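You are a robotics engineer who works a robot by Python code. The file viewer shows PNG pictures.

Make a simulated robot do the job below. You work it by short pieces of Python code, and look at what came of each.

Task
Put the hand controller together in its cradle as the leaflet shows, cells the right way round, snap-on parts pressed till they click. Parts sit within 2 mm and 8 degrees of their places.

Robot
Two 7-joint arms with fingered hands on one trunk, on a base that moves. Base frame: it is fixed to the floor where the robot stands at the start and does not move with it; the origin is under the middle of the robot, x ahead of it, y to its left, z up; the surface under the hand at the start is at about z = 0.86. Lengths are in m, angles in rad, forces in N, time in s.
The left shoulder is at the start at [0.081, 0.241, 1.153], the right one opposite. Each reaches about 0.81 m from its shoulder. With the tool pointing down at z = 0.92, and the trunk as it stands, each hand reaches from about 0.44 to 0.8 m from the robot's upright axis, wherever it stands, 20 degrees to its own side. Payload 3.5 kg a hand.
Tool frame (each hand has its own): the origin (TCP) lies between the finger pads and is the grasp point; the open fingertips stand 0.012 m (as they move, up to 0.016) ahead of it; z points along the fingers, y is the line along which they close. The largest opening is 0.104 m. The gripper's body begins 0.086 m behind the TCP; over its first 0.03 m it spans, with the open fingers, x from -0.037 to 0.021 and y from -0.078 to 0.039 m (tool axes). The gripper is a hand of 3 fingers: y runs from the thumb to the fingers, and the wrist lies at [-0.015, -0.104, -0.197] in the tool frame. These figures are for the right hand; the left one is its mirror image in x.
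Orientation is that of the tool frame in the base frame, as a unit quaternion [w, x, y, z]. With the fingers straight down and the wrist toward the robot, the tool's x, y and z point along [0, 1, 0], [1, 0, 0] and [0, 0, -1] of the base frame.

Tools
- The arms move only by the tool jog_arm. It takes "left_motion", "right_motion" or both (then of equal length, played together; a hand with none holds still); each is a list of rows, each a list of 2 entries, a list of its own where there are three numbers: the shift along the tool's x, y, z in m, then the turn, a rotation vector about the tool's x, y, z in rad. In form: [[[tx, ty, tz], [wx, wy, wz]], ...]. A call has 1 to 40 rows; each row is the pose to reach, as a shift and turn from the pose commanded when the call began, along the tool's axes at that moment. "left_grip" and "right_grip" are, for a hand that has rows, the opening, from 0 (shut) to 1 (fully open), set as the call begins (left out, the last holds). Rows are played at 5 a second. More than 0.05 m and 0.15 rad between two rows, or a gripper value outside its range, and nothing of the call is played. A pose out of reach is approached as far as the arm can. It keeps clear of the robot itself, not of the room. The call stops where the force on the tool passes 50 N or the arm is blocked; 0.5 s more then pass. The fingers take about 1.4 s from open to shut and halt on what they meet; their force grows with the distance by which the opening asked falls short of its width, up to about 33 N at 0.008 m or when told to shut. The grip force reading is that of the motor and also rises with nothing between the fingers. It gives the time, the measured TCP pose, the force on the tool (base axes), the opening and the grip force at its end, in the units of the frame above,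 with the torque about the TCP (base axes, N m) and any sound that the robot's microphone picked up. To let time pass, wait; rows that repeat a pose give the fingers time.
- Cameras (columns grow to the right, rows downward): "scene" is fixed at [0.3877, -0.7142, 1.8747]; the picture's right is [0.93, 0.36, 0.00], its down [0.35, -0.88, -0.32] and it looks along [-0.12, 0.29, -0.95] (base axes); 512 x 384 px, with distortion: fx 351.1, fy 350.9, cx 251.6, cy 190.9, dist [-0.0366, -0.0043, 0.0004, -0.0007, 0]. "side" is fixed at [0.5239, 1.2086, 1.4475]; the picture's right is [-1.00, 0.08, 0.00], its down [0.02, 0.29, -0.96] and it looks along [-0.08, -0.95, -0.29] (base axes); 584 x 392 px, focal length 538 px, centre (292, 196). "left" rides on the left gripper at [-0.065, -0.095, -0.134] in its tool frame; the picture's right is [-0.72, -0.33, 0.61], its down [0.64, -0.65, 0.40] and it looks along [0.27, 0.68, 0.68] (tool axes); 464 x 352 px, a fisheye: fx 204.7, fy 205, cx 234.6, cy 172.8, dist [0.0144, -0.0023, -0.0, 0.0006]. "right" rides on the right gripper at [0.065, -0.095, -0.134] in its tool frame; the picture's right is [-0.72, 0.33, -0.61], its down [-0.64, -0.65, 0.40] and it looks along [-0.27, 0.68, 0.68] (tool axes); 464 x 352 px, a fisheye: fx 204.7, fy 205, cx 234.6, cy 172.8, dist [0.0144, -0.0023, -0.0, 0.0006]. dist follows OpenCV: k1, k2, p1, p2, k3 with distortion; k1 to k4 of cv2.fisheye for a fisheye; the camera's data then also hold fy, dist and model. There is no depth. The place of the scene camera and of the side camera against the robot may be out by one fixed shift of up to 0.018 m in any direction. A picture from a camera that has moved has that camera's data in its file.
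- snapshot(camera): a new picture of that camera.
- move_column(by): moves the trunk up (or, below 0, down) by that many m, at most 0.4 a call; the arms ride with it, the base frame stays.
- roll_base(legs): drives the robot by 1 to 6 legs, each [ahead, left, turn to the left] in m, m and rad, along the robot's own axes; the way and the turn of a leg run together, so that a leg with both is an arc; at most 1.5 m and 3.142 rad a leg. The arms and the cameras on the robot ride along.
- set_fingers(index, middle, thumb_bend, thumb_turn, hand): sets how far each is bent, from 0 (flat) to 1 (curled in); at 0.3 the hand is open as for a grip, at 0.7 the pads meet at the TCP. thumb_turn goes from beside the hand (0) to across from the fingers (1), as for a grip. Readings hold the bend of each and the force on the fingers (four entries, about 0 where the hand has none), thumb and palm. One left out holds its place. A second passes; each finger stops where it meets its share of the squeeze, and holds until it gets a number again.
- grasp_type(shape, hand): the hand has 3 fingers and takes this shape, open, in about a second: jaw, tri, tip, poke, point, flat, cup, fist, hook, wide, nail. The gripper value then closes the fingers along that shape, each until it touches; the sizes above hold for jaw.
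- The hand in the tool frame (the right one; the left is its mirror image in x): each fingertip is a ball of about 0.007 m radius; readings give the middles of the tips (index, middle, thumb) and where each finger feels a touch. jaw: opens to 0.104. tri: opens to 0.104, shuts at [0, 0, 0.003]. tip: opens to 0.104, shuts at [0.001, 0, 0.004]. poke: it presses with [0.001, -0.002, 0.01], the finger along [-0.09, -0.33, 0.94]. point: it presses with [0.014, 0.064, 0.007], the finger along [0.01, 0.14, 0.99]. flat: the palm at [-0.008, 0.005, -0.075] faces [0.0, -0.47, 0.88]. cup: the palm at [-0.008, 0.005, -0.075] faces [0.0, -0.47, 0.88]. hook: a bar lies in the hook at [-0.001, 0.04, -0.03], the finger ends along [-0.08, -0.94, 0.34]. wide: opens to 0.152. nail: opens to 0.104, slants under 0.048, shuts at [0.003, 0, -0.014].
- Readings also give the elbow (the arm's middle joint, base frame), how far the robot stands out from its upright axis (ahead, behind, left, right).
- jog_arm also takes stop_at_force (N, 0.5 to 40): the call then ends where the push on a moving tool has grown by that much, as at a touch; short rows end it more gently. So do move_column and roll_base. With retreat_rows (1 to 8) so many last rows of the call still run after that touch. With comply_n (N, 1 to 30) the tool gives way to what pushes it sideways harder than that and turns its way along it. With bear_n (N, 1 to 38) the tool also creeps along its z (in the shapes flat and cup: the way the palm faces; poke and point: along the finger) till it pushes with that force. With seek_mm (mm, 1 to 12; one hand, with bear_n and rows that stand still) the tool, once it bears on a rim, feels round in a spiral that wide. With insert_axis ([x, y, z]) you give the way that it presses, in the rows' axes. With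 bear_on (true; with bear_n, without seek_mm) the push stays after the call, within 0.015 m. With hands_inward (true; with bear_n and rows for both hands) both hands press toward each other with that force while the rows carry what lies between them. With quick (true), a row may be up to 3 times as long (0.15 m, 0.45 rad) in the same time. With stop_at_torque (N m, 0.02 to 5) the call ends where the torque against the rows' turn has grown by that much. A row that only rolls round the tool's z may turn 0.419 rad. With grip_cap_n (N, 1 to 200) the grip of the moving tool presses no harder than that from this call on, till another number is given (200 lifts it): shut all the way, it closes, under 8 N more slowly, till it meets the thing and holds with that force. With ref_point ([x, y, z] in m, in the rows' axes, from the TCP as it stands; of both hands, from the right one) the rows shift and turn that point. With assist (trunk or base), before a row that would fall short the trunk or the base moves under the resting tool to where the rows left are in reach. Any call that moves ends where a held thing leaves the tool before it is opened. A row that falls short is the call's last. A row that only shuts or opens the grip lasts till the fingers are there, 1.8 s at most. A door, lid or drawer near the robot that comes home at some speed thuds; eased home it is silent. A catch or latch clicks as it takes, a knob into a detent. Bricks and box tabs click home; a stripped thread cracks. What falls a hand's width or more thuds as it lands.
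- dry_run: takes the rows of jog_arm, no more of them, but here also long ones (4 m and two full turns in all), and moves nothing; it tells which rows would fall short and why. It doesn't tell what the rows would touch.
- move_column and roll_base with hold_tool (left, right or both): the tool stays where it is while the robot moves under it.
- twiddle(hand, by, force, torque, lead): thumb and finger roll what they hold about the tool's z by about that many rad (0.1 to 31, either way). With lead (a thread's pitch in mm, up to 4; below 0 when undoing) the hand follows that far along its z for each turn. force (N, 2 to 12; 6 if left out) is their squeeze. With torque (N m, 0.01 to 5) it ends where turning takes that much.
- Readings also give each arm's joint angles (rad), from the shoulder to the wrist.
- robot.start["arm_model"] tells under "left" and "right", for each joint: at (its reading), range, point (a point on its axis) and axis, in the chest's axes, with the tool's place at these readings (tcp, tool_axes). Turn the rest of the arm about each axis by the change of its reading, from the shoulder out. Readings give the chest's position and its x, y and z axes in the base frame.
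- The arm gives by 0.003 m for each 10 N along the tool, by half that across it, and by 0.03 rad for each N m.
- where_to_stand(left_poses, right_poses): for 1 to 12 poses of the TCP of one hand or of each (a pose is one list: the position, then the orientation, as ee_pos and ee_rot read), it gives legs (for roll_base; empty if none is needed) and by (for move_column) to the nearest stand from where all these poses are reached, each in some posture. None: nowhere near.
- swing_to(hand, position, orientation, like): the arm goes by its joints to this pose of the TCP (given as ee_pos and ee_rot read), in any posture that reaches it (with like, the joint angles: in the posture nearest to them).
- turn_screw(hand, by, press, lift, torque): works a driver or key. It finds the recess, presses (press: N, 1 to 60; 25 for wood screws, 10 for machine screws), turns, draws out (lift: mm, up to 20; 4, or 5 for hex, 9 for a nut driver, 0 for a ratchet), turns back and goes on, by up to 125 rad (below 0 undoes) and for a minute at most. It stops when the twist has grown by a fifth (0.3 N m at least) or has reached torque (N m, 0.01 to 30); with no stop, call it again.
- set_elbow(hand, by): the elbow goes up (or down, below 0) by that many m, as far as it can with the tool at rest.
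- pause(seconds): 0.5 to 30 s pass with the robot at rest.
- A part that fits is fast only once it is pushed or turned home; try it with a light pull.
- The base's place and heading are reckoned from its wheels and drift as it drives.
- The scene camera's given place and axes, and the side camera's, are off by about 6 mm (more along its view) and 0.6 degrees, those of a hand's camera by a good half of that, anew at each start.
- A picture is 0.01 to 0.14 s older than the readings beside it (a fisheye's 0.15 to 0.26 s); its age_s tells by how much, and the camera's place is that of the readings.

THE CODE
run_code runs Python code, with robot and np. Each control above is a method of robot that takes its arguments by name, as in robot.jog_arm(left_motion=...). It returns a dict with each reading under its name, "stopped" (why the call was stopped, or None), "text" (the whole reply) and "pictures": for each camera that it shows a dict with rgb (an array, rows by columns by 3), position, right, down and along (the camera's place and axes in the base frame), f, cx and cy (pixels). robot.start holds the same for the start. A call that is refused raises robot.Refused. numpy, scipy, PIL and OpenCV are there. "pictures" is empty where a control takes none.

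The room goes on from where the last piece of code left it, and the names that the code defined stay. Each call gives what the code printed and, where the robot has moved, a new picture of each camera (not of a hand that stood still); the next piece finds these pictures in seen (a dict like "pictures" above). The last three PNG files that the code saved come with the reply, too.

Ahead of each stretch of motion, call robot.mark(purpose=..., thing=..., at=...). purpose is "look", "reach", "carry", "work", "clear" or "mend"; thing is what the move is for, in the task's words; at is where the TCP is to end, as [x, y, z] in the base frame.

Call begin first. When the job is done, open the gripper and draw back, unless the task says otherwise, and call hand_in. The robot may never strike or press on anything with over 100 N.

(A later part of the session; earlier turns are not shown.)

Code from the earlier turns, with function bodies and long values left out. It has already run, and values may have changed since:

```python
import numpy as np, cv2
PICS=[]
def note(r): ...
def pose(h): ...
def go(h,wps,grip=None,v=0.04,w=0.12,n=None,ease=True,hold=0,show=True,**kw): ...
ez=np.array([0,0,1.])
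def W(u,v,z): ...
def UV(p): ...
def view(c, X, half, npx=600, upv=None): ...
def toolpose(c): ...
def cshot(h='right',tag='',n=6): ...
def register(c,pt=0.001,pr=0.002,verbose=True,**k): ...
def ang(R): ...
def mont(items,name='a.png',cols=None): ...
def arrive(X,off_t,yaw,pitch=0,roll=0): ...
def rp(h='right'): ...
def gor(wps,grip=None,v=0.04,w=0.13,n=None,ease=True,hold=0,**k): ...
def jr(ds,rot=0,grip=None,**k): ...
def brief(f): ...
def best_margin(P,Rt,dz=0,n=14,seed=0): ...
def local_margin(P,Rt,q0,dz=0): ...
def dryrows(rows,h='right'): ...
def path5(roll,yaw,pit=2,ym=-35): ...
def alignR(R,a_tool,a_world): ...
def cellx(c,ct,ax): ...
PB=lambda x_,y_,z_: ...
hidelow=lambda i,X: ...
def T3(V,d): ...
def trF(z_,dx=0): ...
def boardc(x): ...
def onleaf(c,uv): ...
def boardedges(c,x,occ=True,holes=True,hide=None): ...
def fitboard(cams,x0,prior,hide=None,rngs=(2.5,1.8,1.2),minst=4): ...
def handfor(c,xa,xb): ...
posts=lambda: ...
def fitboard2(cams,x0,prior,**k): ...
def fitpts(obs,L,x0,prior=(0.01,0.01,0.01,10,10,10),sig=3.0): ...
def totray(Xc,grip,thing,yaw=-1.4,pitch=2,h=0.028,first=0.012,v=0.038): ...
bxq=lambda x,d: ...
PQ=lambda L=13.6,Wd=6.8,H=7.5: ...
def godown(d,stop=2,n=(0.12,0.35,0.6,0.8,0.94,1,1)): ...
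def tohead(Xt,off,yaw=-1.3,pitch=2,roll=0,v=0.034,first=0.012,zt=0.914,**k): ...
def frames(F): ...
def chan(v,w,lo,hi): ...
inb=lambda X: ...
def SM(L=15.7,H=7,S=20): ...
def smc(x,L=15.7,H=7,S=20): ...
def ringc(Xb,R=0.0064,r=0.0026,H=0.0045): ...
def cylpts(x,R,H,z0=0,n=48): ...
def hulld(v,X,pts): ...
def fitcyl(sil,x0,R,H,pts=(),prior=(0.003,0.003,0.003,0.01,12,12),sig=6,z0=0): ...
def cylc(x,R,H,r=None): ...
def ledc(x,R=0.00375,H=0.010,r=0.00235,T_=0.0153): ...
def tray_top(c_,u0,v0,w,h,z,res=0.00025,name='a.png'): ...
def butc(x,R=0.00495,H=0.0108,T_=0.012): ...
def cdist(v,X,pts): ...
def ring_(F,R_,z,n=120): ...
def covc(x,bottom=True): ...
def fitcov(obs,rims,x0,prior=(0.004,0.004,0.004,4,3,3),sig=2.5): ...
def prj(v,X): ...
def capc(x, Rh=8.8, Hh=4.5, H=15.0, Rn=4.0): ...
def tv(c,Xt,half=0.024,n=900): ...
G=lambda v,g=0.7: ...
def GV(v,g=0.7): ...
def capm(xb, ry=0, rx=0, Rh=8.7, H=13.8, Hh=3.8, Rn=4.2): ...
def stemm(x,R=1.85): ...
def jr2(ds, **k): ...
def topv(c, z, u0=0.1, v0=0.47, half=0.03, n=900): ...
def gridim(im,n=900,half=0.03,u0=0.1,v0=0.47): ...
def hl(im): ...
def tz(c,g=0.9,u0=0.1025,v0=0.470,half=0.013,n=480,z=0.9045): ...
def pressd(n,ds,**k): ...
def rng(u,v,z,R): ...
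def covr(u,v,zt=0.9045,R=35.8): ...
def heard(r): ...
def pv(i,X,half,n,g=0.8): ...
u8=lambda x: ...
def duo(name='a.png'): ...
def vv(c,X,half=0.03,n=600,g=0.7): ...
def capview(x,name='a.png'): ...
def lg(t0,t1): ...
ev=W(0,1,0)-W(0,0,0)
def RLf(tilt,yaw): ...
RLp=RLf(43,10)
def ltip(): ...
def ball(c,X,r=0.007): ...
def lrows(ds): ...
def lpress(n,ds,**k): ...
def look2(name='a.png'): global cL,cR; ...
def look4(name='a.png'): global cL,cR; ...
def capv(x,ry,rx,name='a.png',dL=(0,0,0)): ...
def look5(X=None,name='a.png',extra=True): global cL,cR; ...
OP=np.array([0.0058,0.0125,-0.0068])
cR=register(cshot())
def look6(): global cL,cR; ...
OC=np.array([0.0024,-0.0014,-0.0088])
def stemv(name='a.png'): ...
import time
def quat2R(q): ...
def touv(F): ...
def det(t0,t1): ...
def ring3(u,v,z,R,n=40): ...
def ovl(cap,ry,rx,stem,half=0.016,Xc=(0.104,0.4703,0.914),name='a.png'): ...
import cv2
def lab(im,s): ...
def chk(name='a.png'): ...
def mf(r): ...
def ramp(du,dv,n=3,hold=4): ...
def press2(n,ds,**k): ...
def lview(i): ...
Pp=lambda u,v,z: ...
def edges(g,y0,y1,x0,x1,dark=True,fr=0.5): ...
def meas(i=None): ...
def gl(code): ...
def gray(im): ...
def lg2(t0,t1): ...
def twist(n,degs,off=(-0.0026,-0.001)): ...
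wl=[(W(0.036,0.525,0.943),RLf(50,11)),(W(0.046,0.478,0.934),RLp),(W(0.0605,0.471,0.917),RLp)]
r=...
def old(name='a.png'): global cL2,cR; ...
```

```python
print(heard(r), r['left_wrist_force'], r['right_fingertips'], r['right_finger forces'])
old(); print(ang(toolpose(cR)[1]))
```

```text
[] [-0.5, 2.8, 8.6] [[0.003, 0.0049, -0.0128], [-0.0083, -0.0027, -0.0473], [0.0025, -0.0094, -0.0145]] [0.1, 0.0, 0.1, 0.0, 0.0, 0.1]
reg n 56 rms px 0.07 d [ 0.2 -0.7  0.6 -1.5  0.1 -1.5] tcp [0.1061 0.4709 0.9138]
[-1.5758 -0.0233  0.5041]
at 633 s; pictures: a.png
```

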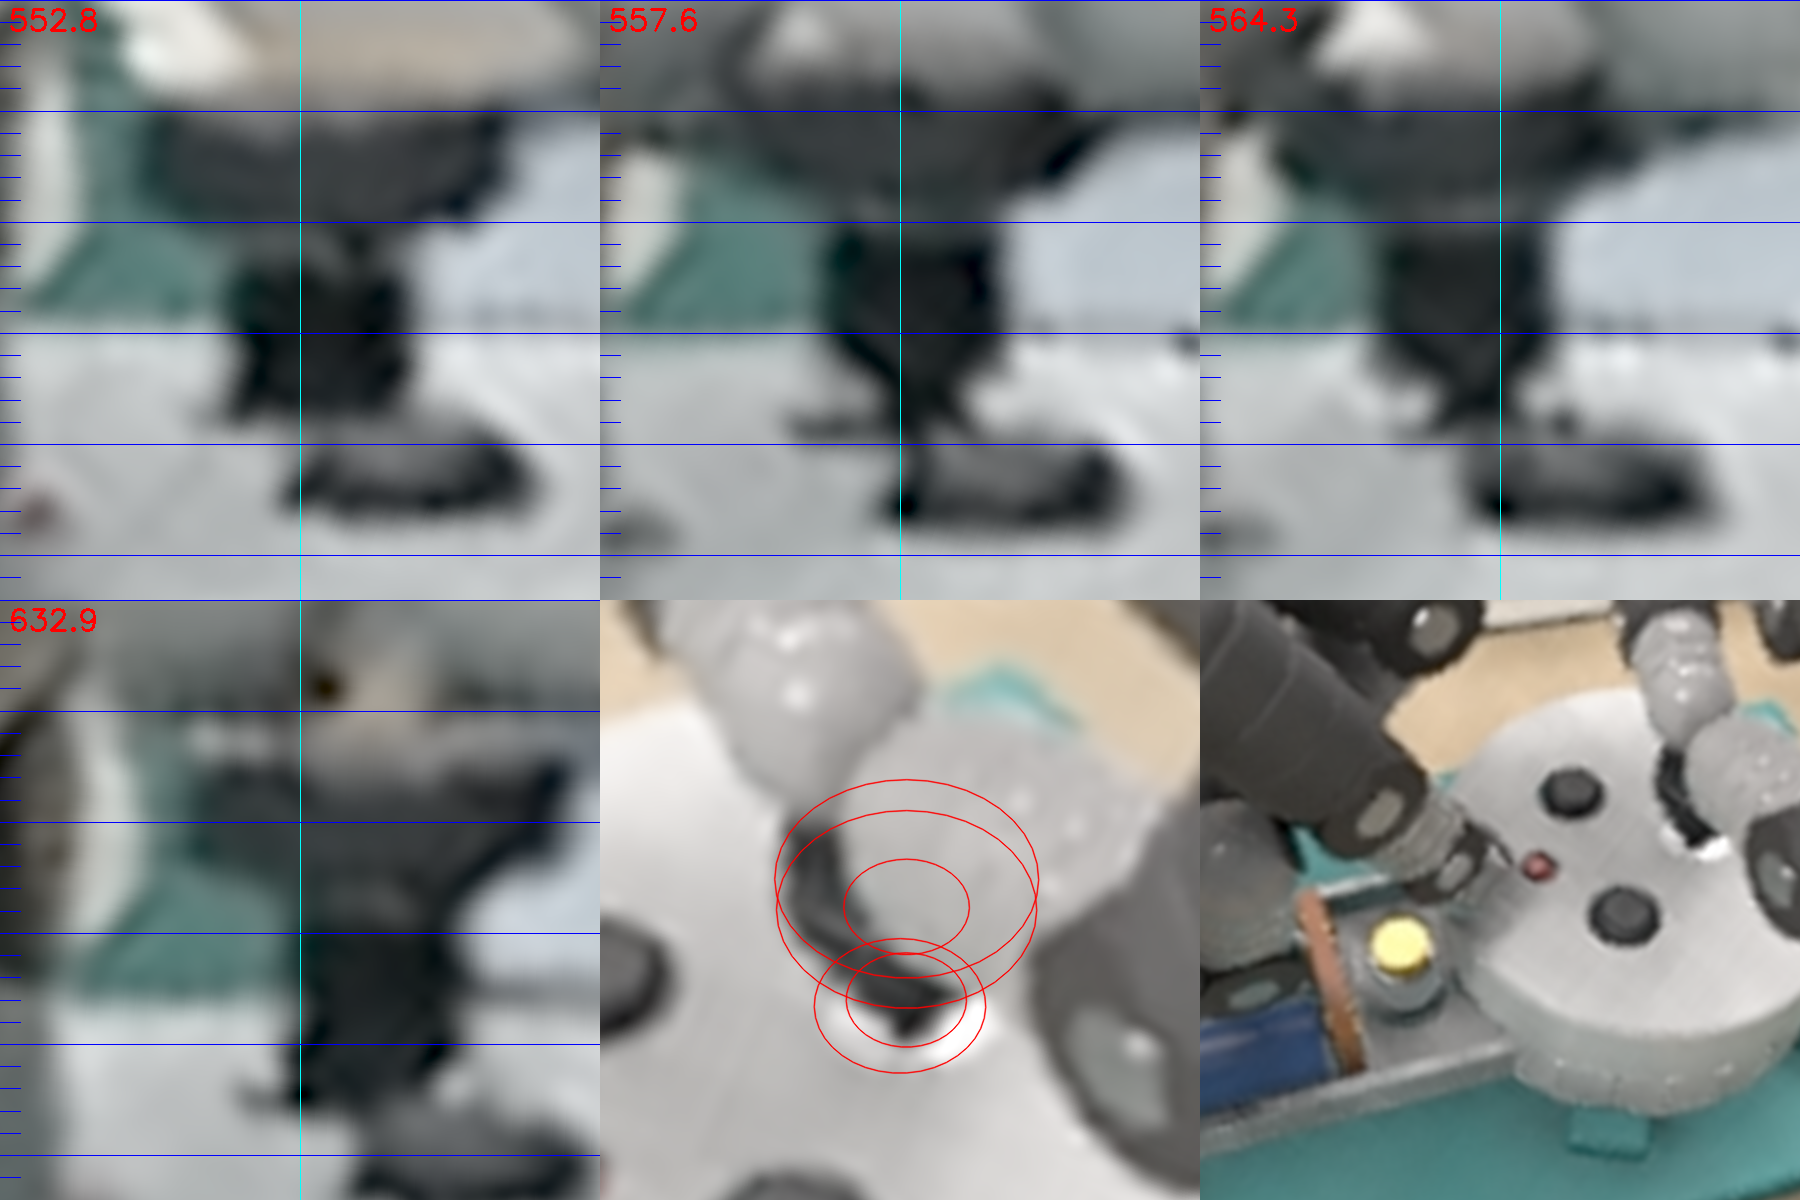

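```python
robot.mark(purpose='clear',thing='round cover',at=[float(a) for a in W(0.057,0.471,0.918)])
r=note(robot.jog_arm(left_motion=lrows([(-0.001,0,0.003),(-0.003,0,0.008),(-0.005,0,0.013),(-0.005,0,0.015)]))); rp('left'); print(heard(r))
p,R=arrive(W(0.1042,0.4693,0.9203+0.0025),OP,-1.5,-6,0)
robot.mark(purpose='reach',thing='stick cap',at=[float(a) for a in p])
p0,R0=pose('right')
r=gor([(p0+ez*0.004-0.002*ev,R0),(p,R)],grip=0.05,v=0.012,hold=2); print(heard(r))
def old2(cap=(0.1044,0.4701,0.9065),name='a.png'):
    time.sleep(0.4)
    global cR,cL2
    cR=register(cshot()); cL2=cshot('left'); p_,R_=toolpose(cR); print('   OP',np.round(UV(p_+R_@OP),4))
    im=vv(cL2,W(0.1035,0.472,0.914),0.02,900,0.6).copy()
    v_=view(cR,W(0.104,0.4703,0.916),0.02,900); g_=G(v_,0.55); im2=u8(g_['rgb'] if isinstance(g_,dict) else g_).copy()
    for cu in capm(list(cap))+[ring3(0.104,0.4703,0.9048,6)]:
        P=np.array([prj(v_,X) for X in cu]).reshape(-1,2); cv2.polylines(im2,[np.round(P*16).astype(np.int32)],False,(255,0,0),1,cv2.LINE_AA,4)
    mont([im,im2],name,2)
old2()
```

```text
t 634.3 uvz [0.0558 0.4721 0.9211] ang [-80.   38.5   6.9] F [-0.5 -0.5 -0.4] open 0.0 ff 0.0 0.0 0.0 
[]
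t 635.6 uvz [0.1095 0.4571 0.9175] ang [-1.4 -0.2 -6.4] F [ 0.5  0.2 -0.5] open 0.0063 ff 0.0 0.1 0.0 
[]
reg n 52 rms px 0.09 d [-0.2  0.5 -1.3  1.9  1.6  5.4] tcp [0.109  0.4562 0.9175]
   OP [0.1036 0.4695 0.923 ]
at 636 s; pictures: scene, right, left, side, a.png
```

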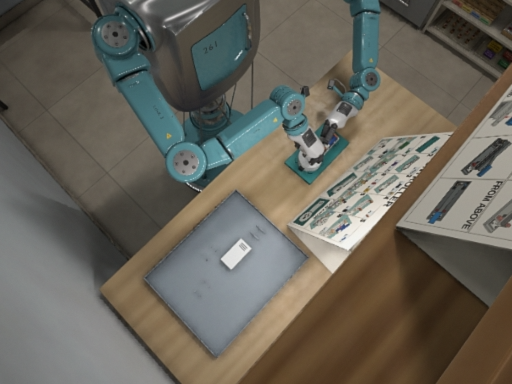

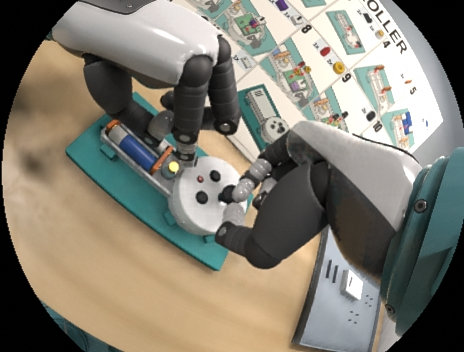

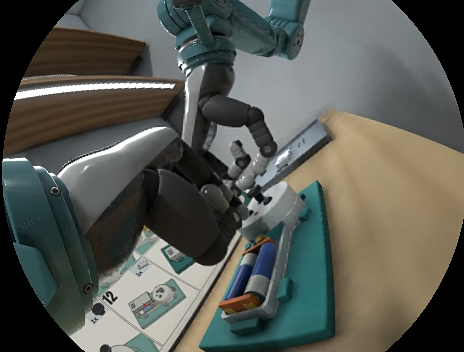

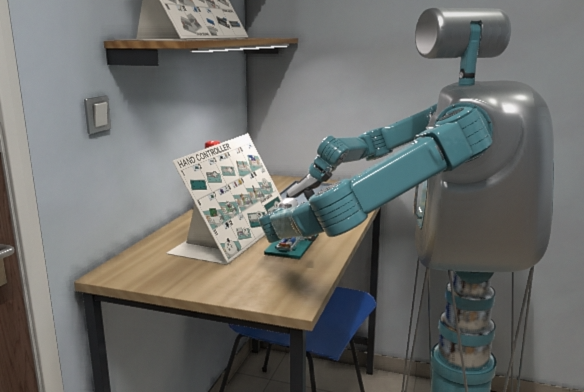

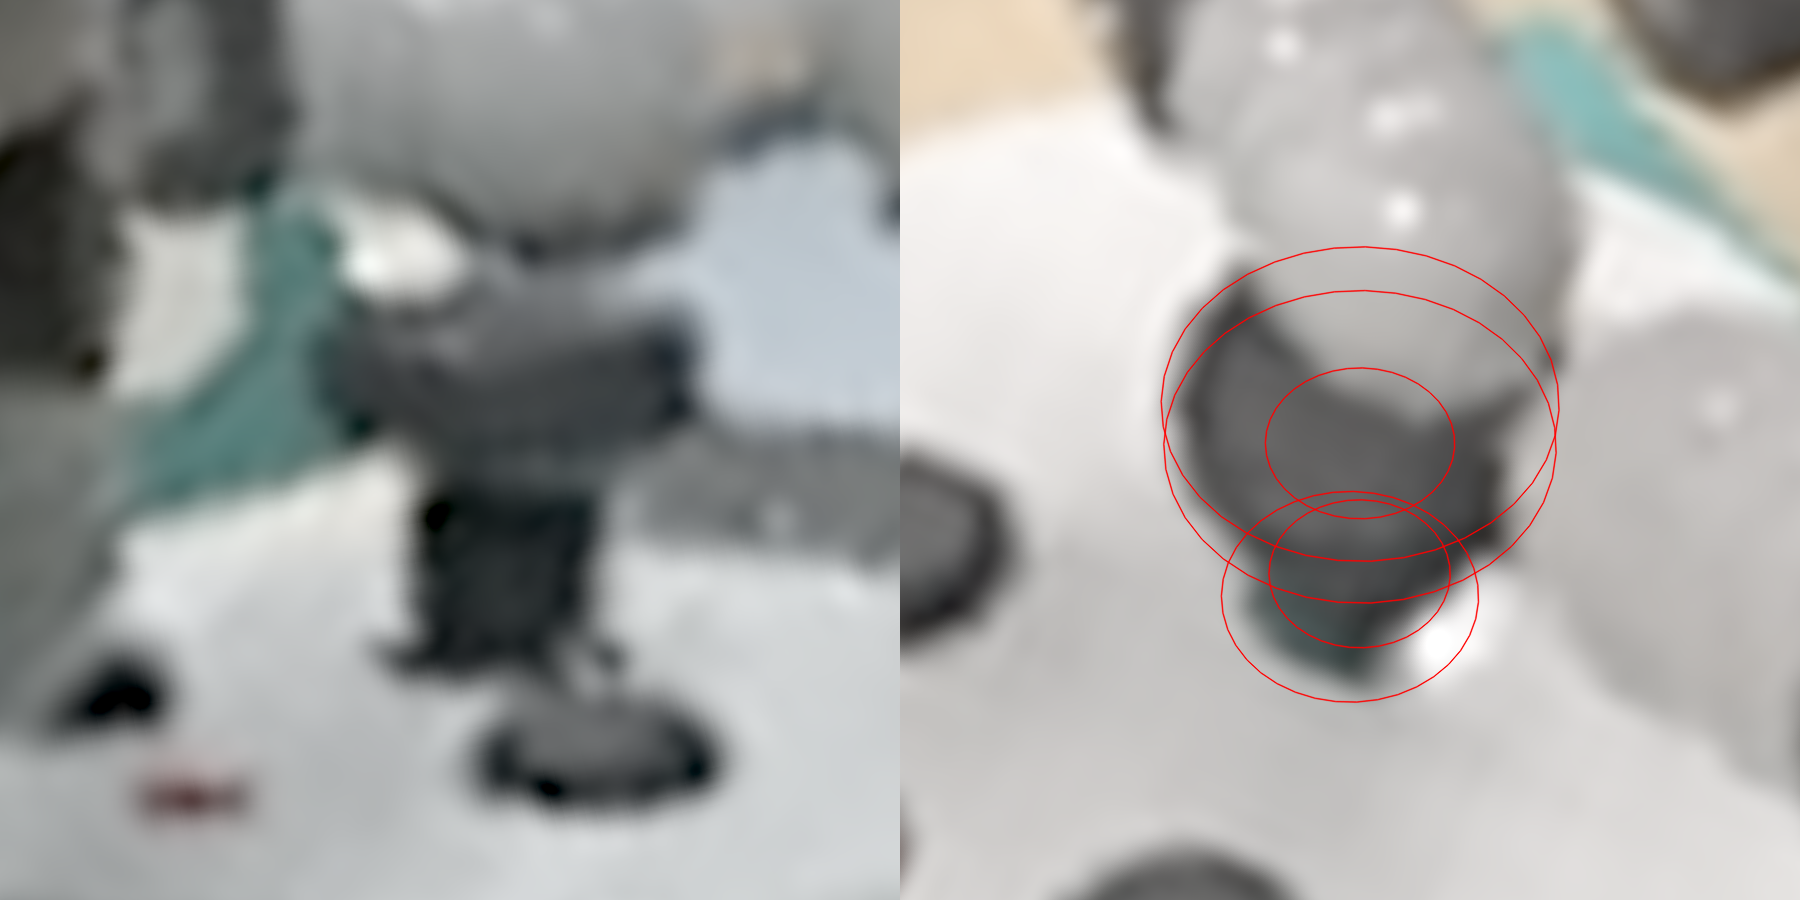

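```python
robot.mark(purpose='work',thing='stick module',at=[float(a) for a in W(0.1104,0.456,0.9125)])
r=jr([(0.0007,-0.0001,-0.0006),(0.0013,-0.0003,-0.0016),(0.0014,-0.0003,-0.0026),(0.0014,-0.0003,-0.0033),(0.0014,-0.0003,-0.0035)]); print(heard(r))
r=pressd(4.5,ramp(0,0,2,6)); print(heard(r), mf(r), r.get('right_touch'))
old2((0.1049,0.4701,0.9046))
```

```text
t 637.0 uvz [0.11   0.4549 0.9147] ang [-1.5 -0.2 -6.3] F [ 0.1 -0.2  1.6] open 0.0063 ff 1.9 0.1 0.1 
[]
t 639.2 uvz [0.1096 0.4568 0.9129] ang [-1.5 -0.3 -5.9] F [-0.5 -0.9  4.4] open 0.0055 ff 4.9 0.1 0.0 
[] [-0.12 -0.23  3.82] [[0.0057, 0.0128, -0.0067], None, None]
reg n 54 rms px 0.10 d [-2.1  0.3  0.3 -0.9 -1.  -0.2] tcp [0.1101 0.4563 0.9125]
   OP [0.1046 0.4696 0.918 ]
at 639 s; pictures: scene, right, side, a.png
```

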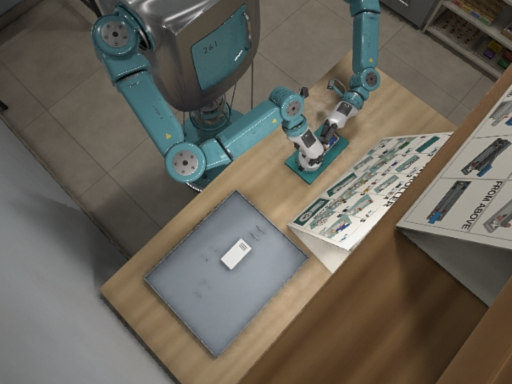

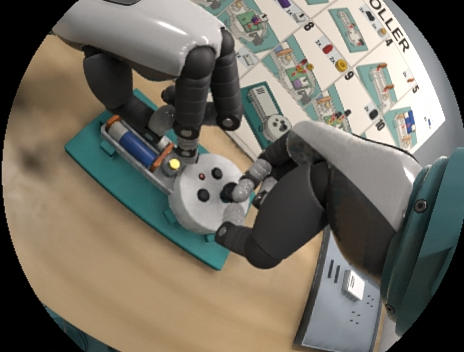

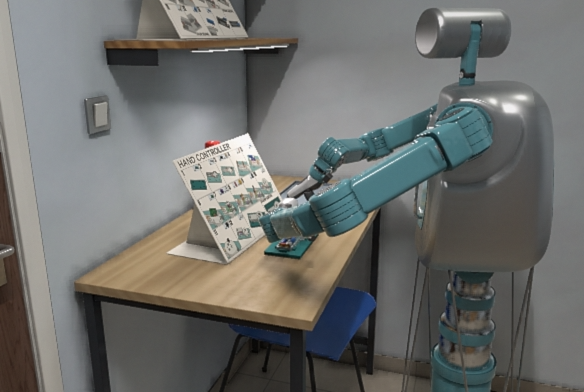

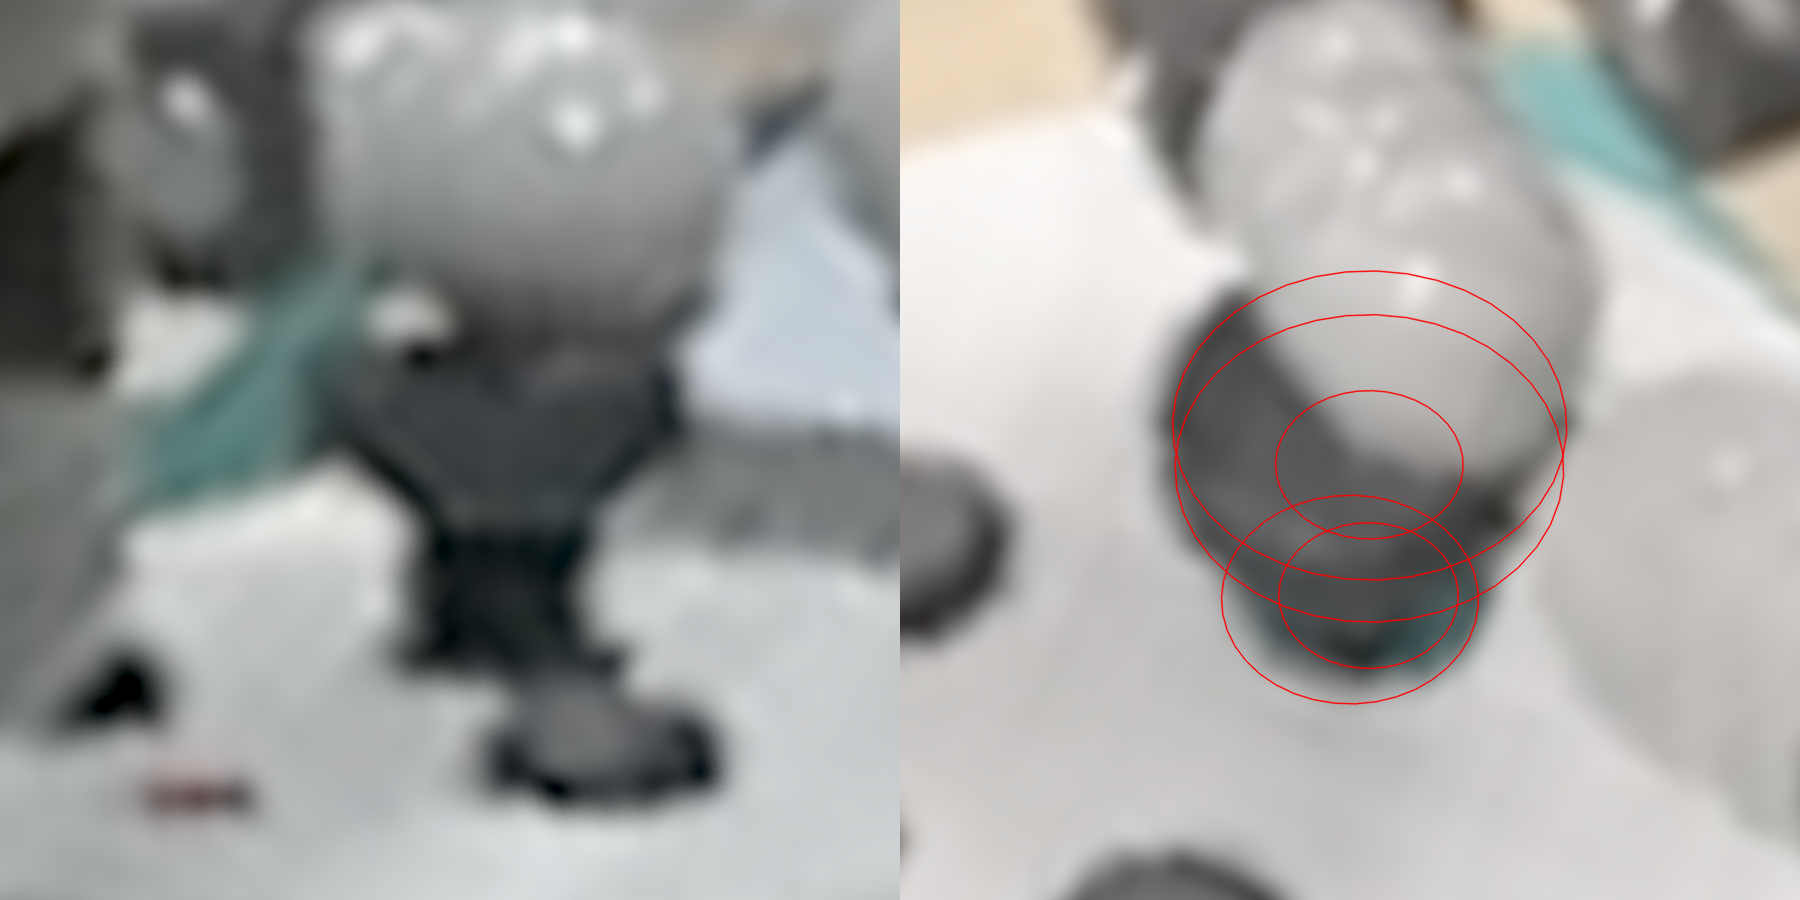

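```python
r=pressd(15,ramp(0.0004,-0.0003,4,5)); print(heard(r), mf(r), r.get('right_touch'))
old2((0.1049,0.4701,0.9046))
```

```text
t 641.5 uvz [0.11   0.4571 0.9125] ang [-1.5 -0.8 -5.4] F [ 0.4 -1.3 17.3] open 0.0054 ff 16.9 0.0 0.1 
[] [ 0.62 -0.33 16.06] [[0.0059, 0.0127, -0.0068], None, None]
reg n 54 rms px 0.10 d [-0.1  0.   1.  -0.7 -0.1 -1.8] tcp [0.1099 0.4569 0.9114]
   OP [0.1044 0.4701 0.917 ]
at 642 s; pictures: scene, side, a.png
```

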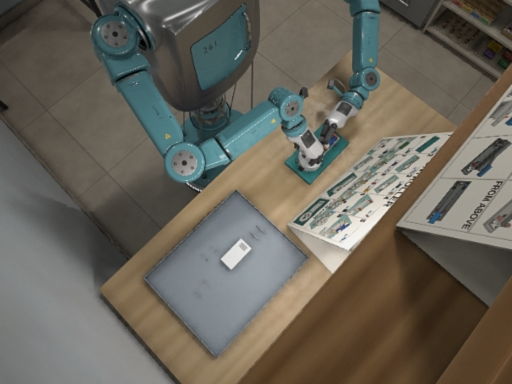

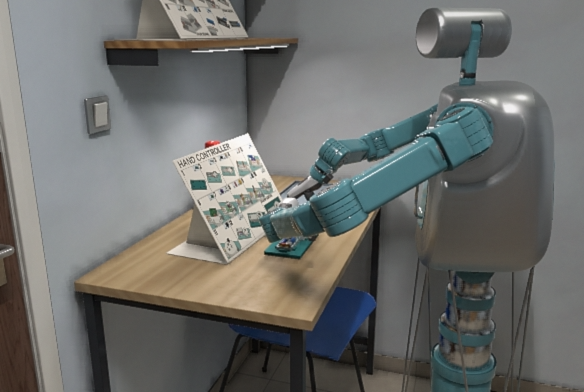

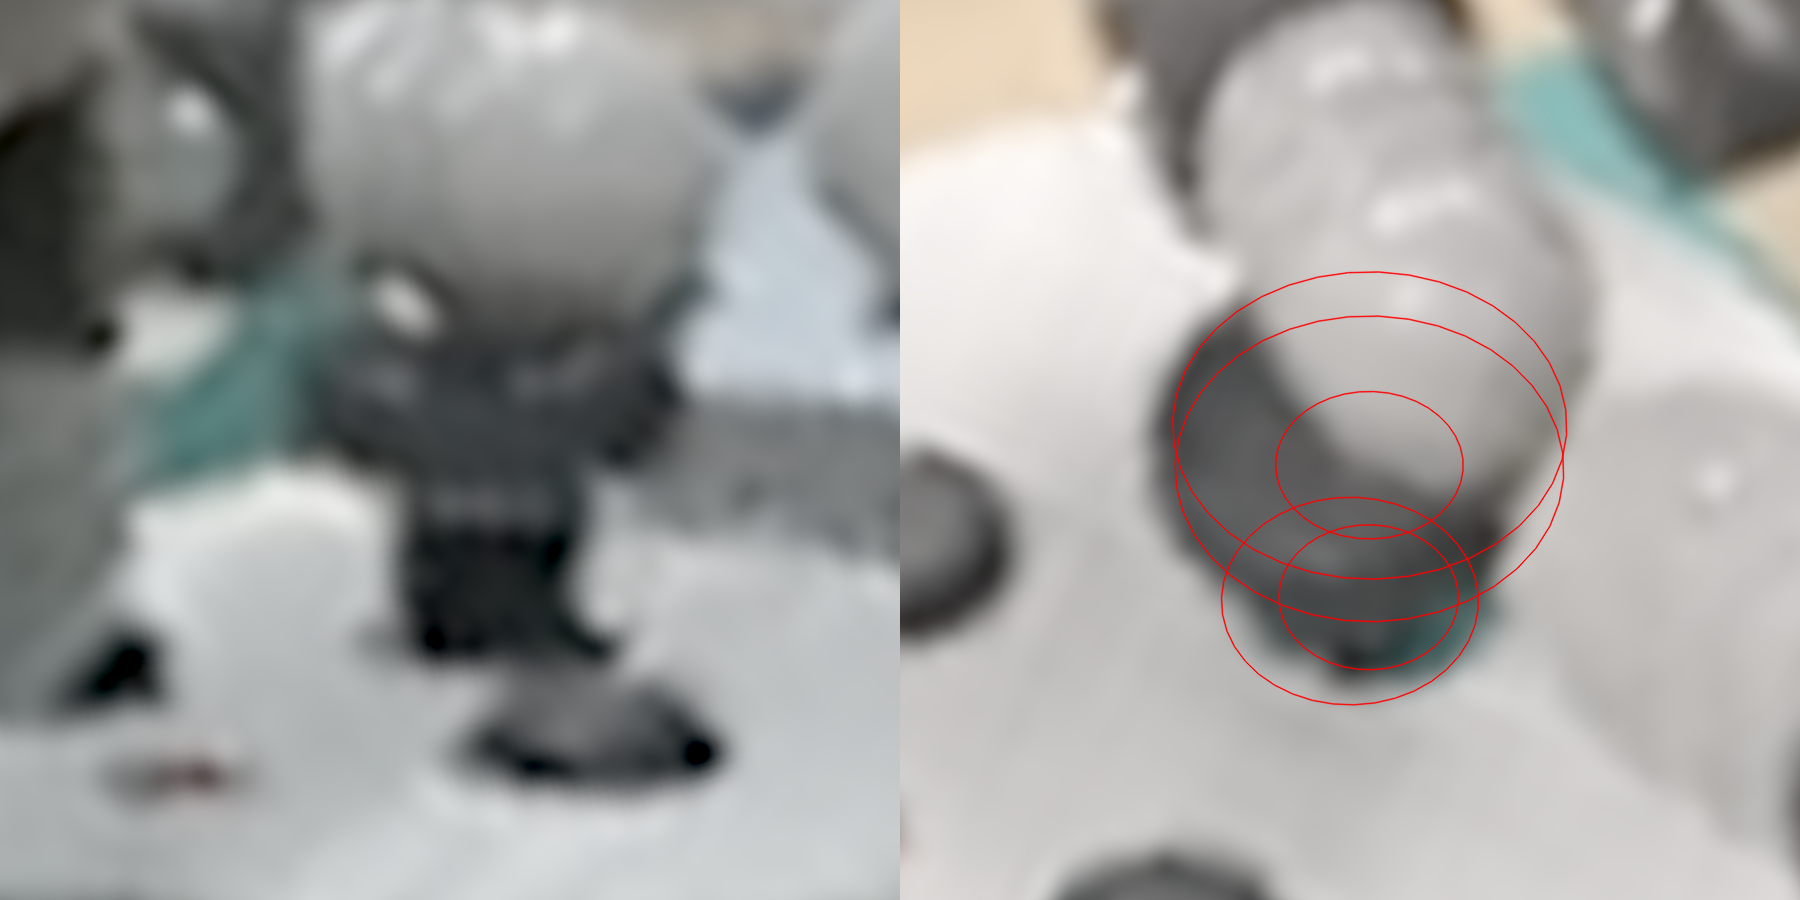

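```python
robot.mark(purpose='mend',thing='stick cap',at=[float(a) for a in W(0.1072,0.4713,0.9035)])
r=jr([(-0.0001,0.0001,0.0025),(-0.0002,0.0002,0.006),(-0.0003,0.0003,0.0095),(-0.0003,0.0005,0.0125),(-0.0003,0.002,0.015)]); print(heard(r))
p,R=arrive(W(0.1046,0.4701,0.9169+0.008),OC,-1.4,0,0)
r=gor([(p+ez*0.003,R),(p,R)],grip=0.26,v=0.012,hold=1); print(heard(r))
old2((0.1046,0.4701,0.9053)); print(UV(toolpose(cR)[0]))
```

```text
t 643.0 uvz [0.1104 0.4578 0.9201] ang [-1.4 -0.3 -6.2] F [-0.1 -0.6 -0.1] open 0.0094 ff 0.0 0.1 0.0 
[]
t 644.2 uvz [0.1077 0.4712 0.9154] ang [-1.6  0.1 -0.1] F [0.8 0.5 0.1] open 0.0263 ff 0.0 0.1 0.0 
[]
reg n 53 rms px 0.07 d [ 1.1 -0.6 -0.  -0.3 -0.1 -0.5] tcp [0.1076 0.4717 0.9162]
   OP [0.1021 0.4844 0.9229]
[0.1076 0.4717 0.9162]
at 644 s; pictures: scene, right, side, a.png
```

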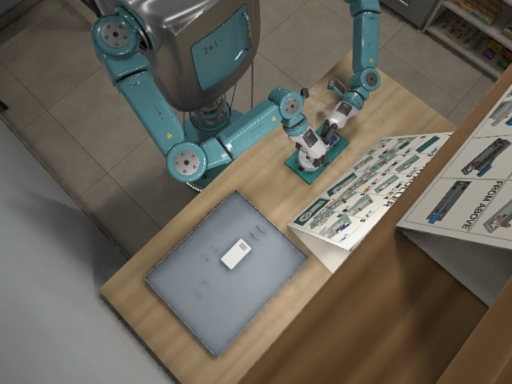

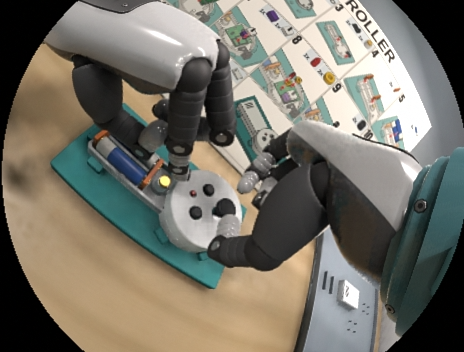

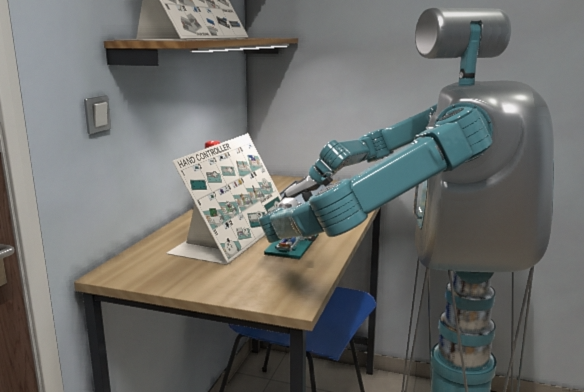

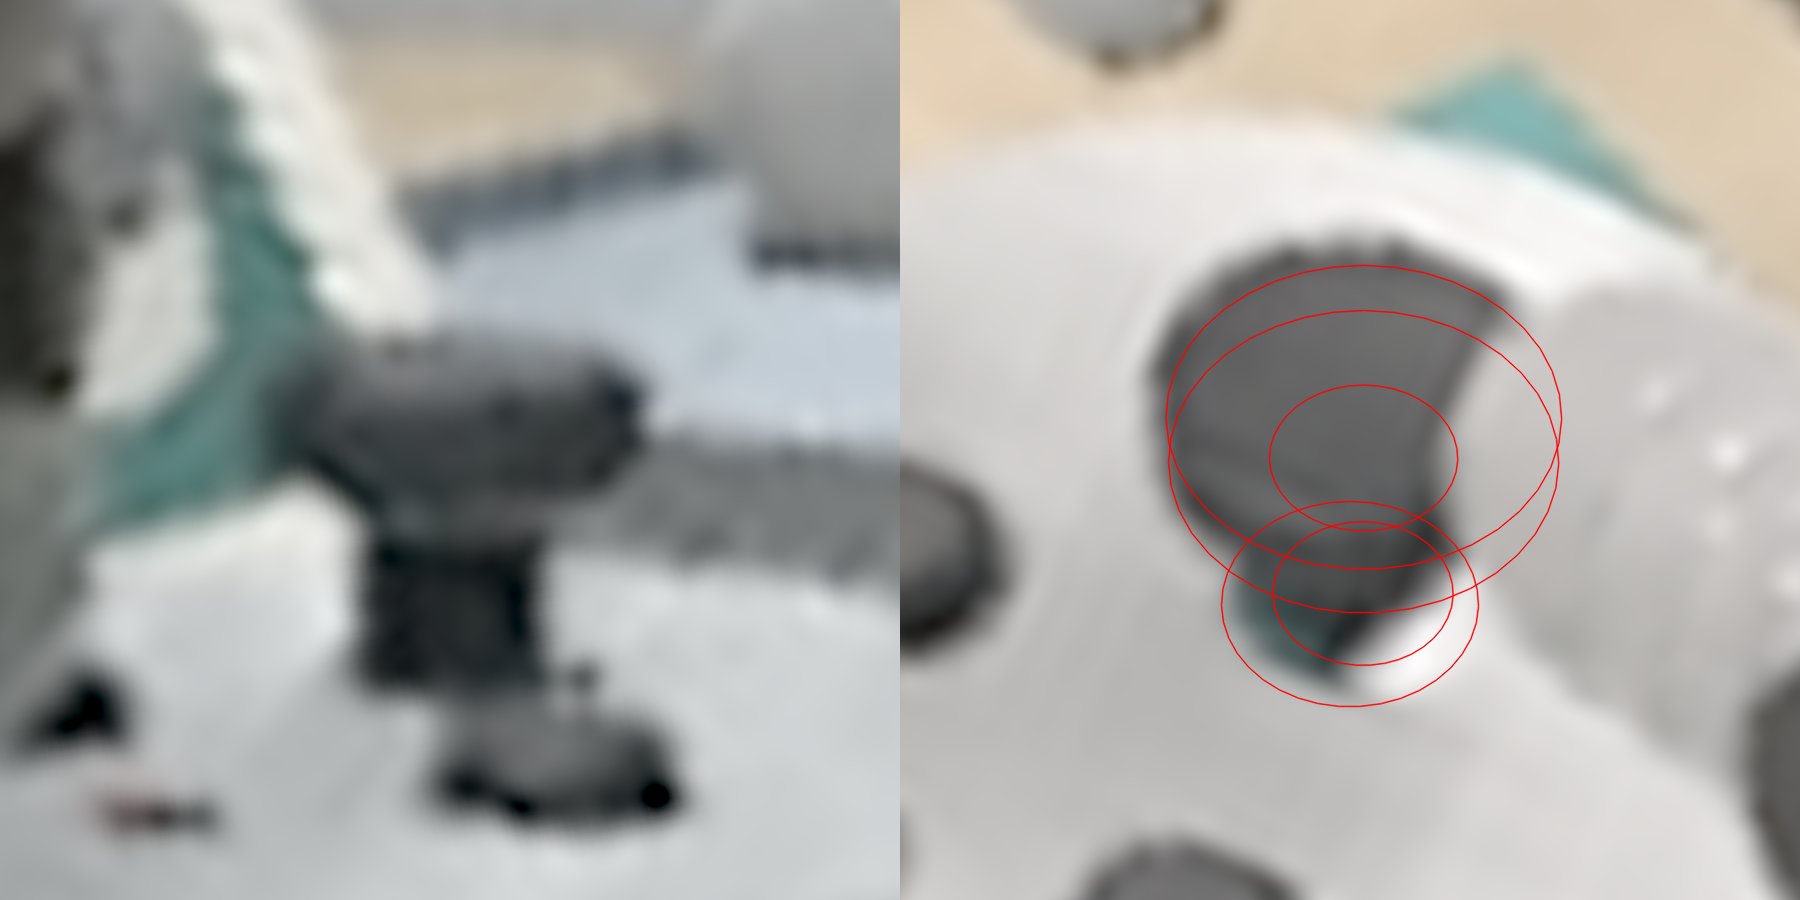

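```python
robot.mark(purpose='mend',thing='round cover',at=[float(a) for a in W(0.0605,0.471,0.910)])
r=lpress(11,[(0.002,-0.0003,-0.003),(0.004,-0.0006,-0.006),(0.0045,-0.0007,-0.0075)]+[(0.0045,-0.0007,-0.0075)]*4,bear_on=True); print(heard(r))
robot.mark(purpose='mend',thing='stick cap',at=[float(a) for a in W(0.1076,0.4726,0.9036)])
r=godown([0,0.0014,-0.0126],stop=3); print(heard(r))
old2((0.1046,0.4714,0.9053)); print(UV(toolpose(cR)[0]))
```

```text
t 645.8 uvz [0.0588 0.4704 0.9114] ang [-80.1  38.8   6.9] F [-4.6 -1.2 12.2] open 0.0 ff 11.4 0.1 0.1 
t 645.8 uvz [0.1074 0.4707 0.9158] ang [-1.6  0.1 -0.1] F [0.5 0.4 0.4] open 0.0263 ff 0.1 0.0 0.0 
None [-0.002, -0.0002, 0.0034] [11.4, 0.1, 0.0, 0.0, 0.1, 0.1] [[-0.0015, -0.0026, 0.0063], None, None]
[]
t 648.4 uvz [0.1074 0.4728 0.9038] ang [-1.4  0.1 -0.1] F [-0.4 -0.1 -0.4] open 0.0263 ff 0.1 0.1 0.0 
[]
reg n 50 rms px 0.07 d [-0.9 -0.2  1.2 -0.4 -1.4 -1. ] tcp [0.1072 0.4723 0.9024]
   OP [0.1017 0.485  0.9092]
[0.1072 0.4723 0.9024]
at 648 s; pictures: scene, right, left, side, a.png
```

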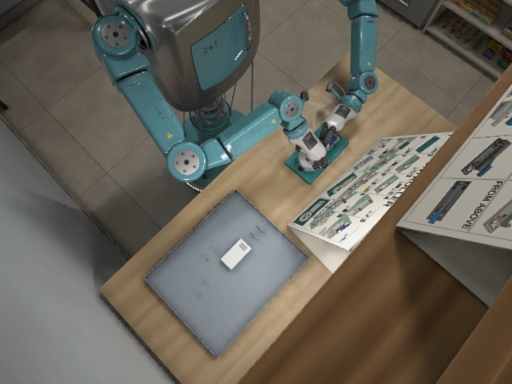

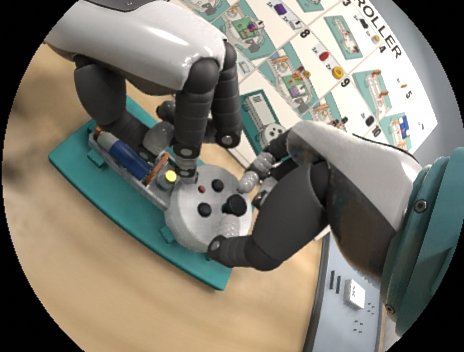

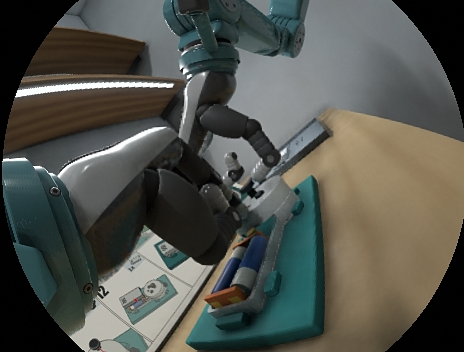

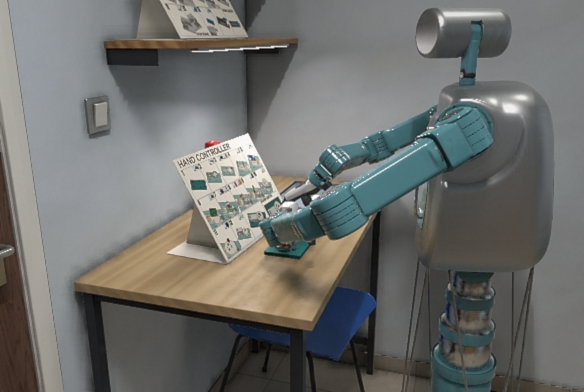

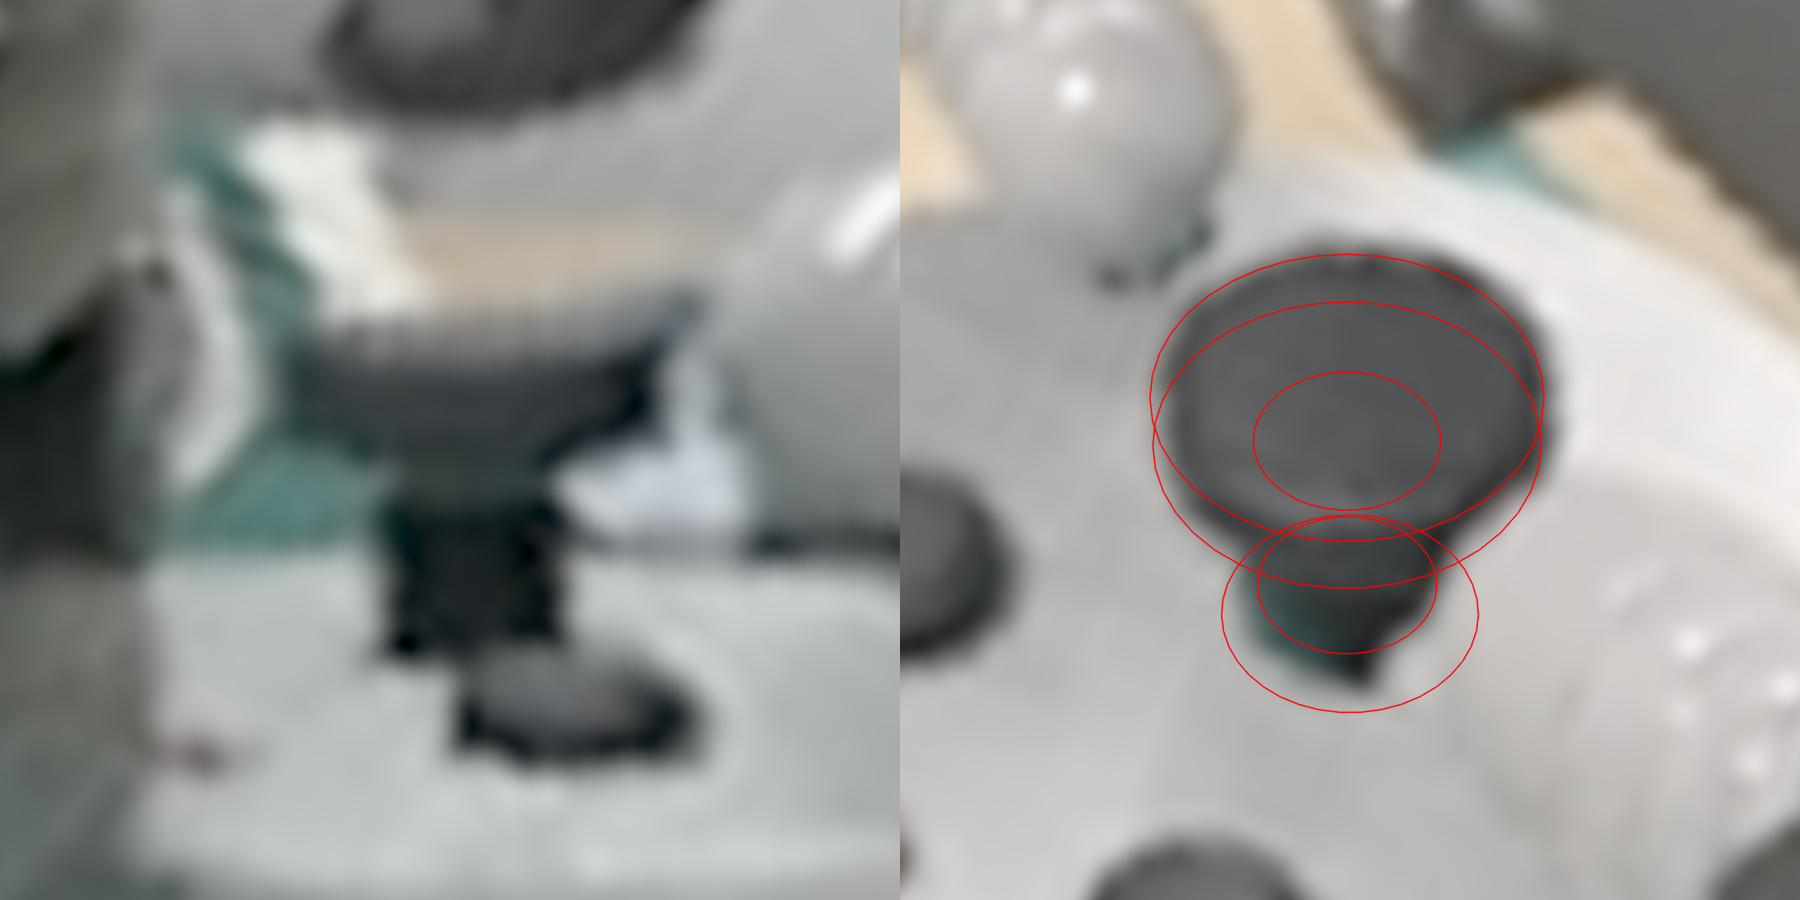

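```python
r=jr([(0.0006,0.0002,0.0002),(0.001,0.0003,0.0003)],grip=0,grip_cap_n=6); print(heard(r),r.get('right_touch'),r['right_fingertips'])
r=jr([(0,0,0.001),(0,0,0.0022),(0,0,0.0034),(0,0,0.0045),(0,0,0.0053),(0,0,0.0053),(0,0,0.0053),(0,0,0.0053)]); print(heard(r),mf(r),r['left_wrist_force'],r.get('right_touch'))
old2((0.1053,0.4714,0.9078)); print(UV(toolpose(cR)[0]))
```

```text
t 649.8 uvz [0.107  0.4725 0.9027] ang [-1.4  0.  -0.2] F [-0.2 -0.1  0.4] open 0.0132 ff 5.0 0.0 5.2 
[] [[0.004, 0.0077, -0.0135], None, [0.0033, -0.0097, -0.0146]] [[0.0035, 0.0133, -0.014], [-0.0077, -0.0028, -0.0511], [0.003, -0.0147, -0.0156]]
t 651.9 uvz [0.1076 0.4753 0.909 ] ang [-1.6 -0.1  0.2] F [0.5 0.1 0.2] open 0.0118 ff 6.4 0.0 6.7 
   | heard: pop
['heard: pop'] [ 0.03 -1.12 -1.61] [-0.6, 2.6, 10.2] [[0.0027, 0.0079, -0.0128], None, [0.0029, -0.0103, -0.015]]
reg n 51 rms px 0.08 d [ 0.5 -0.5  0.8 -0.1 -0.4  0.9] tcp [0.1081 0.4741 0.908 ]
   OP [0.1026 0.4867 0.9148]
[0.1081 0.4741 0.908 ]
at 652 s; pictures: scene, right, side, a.png
```

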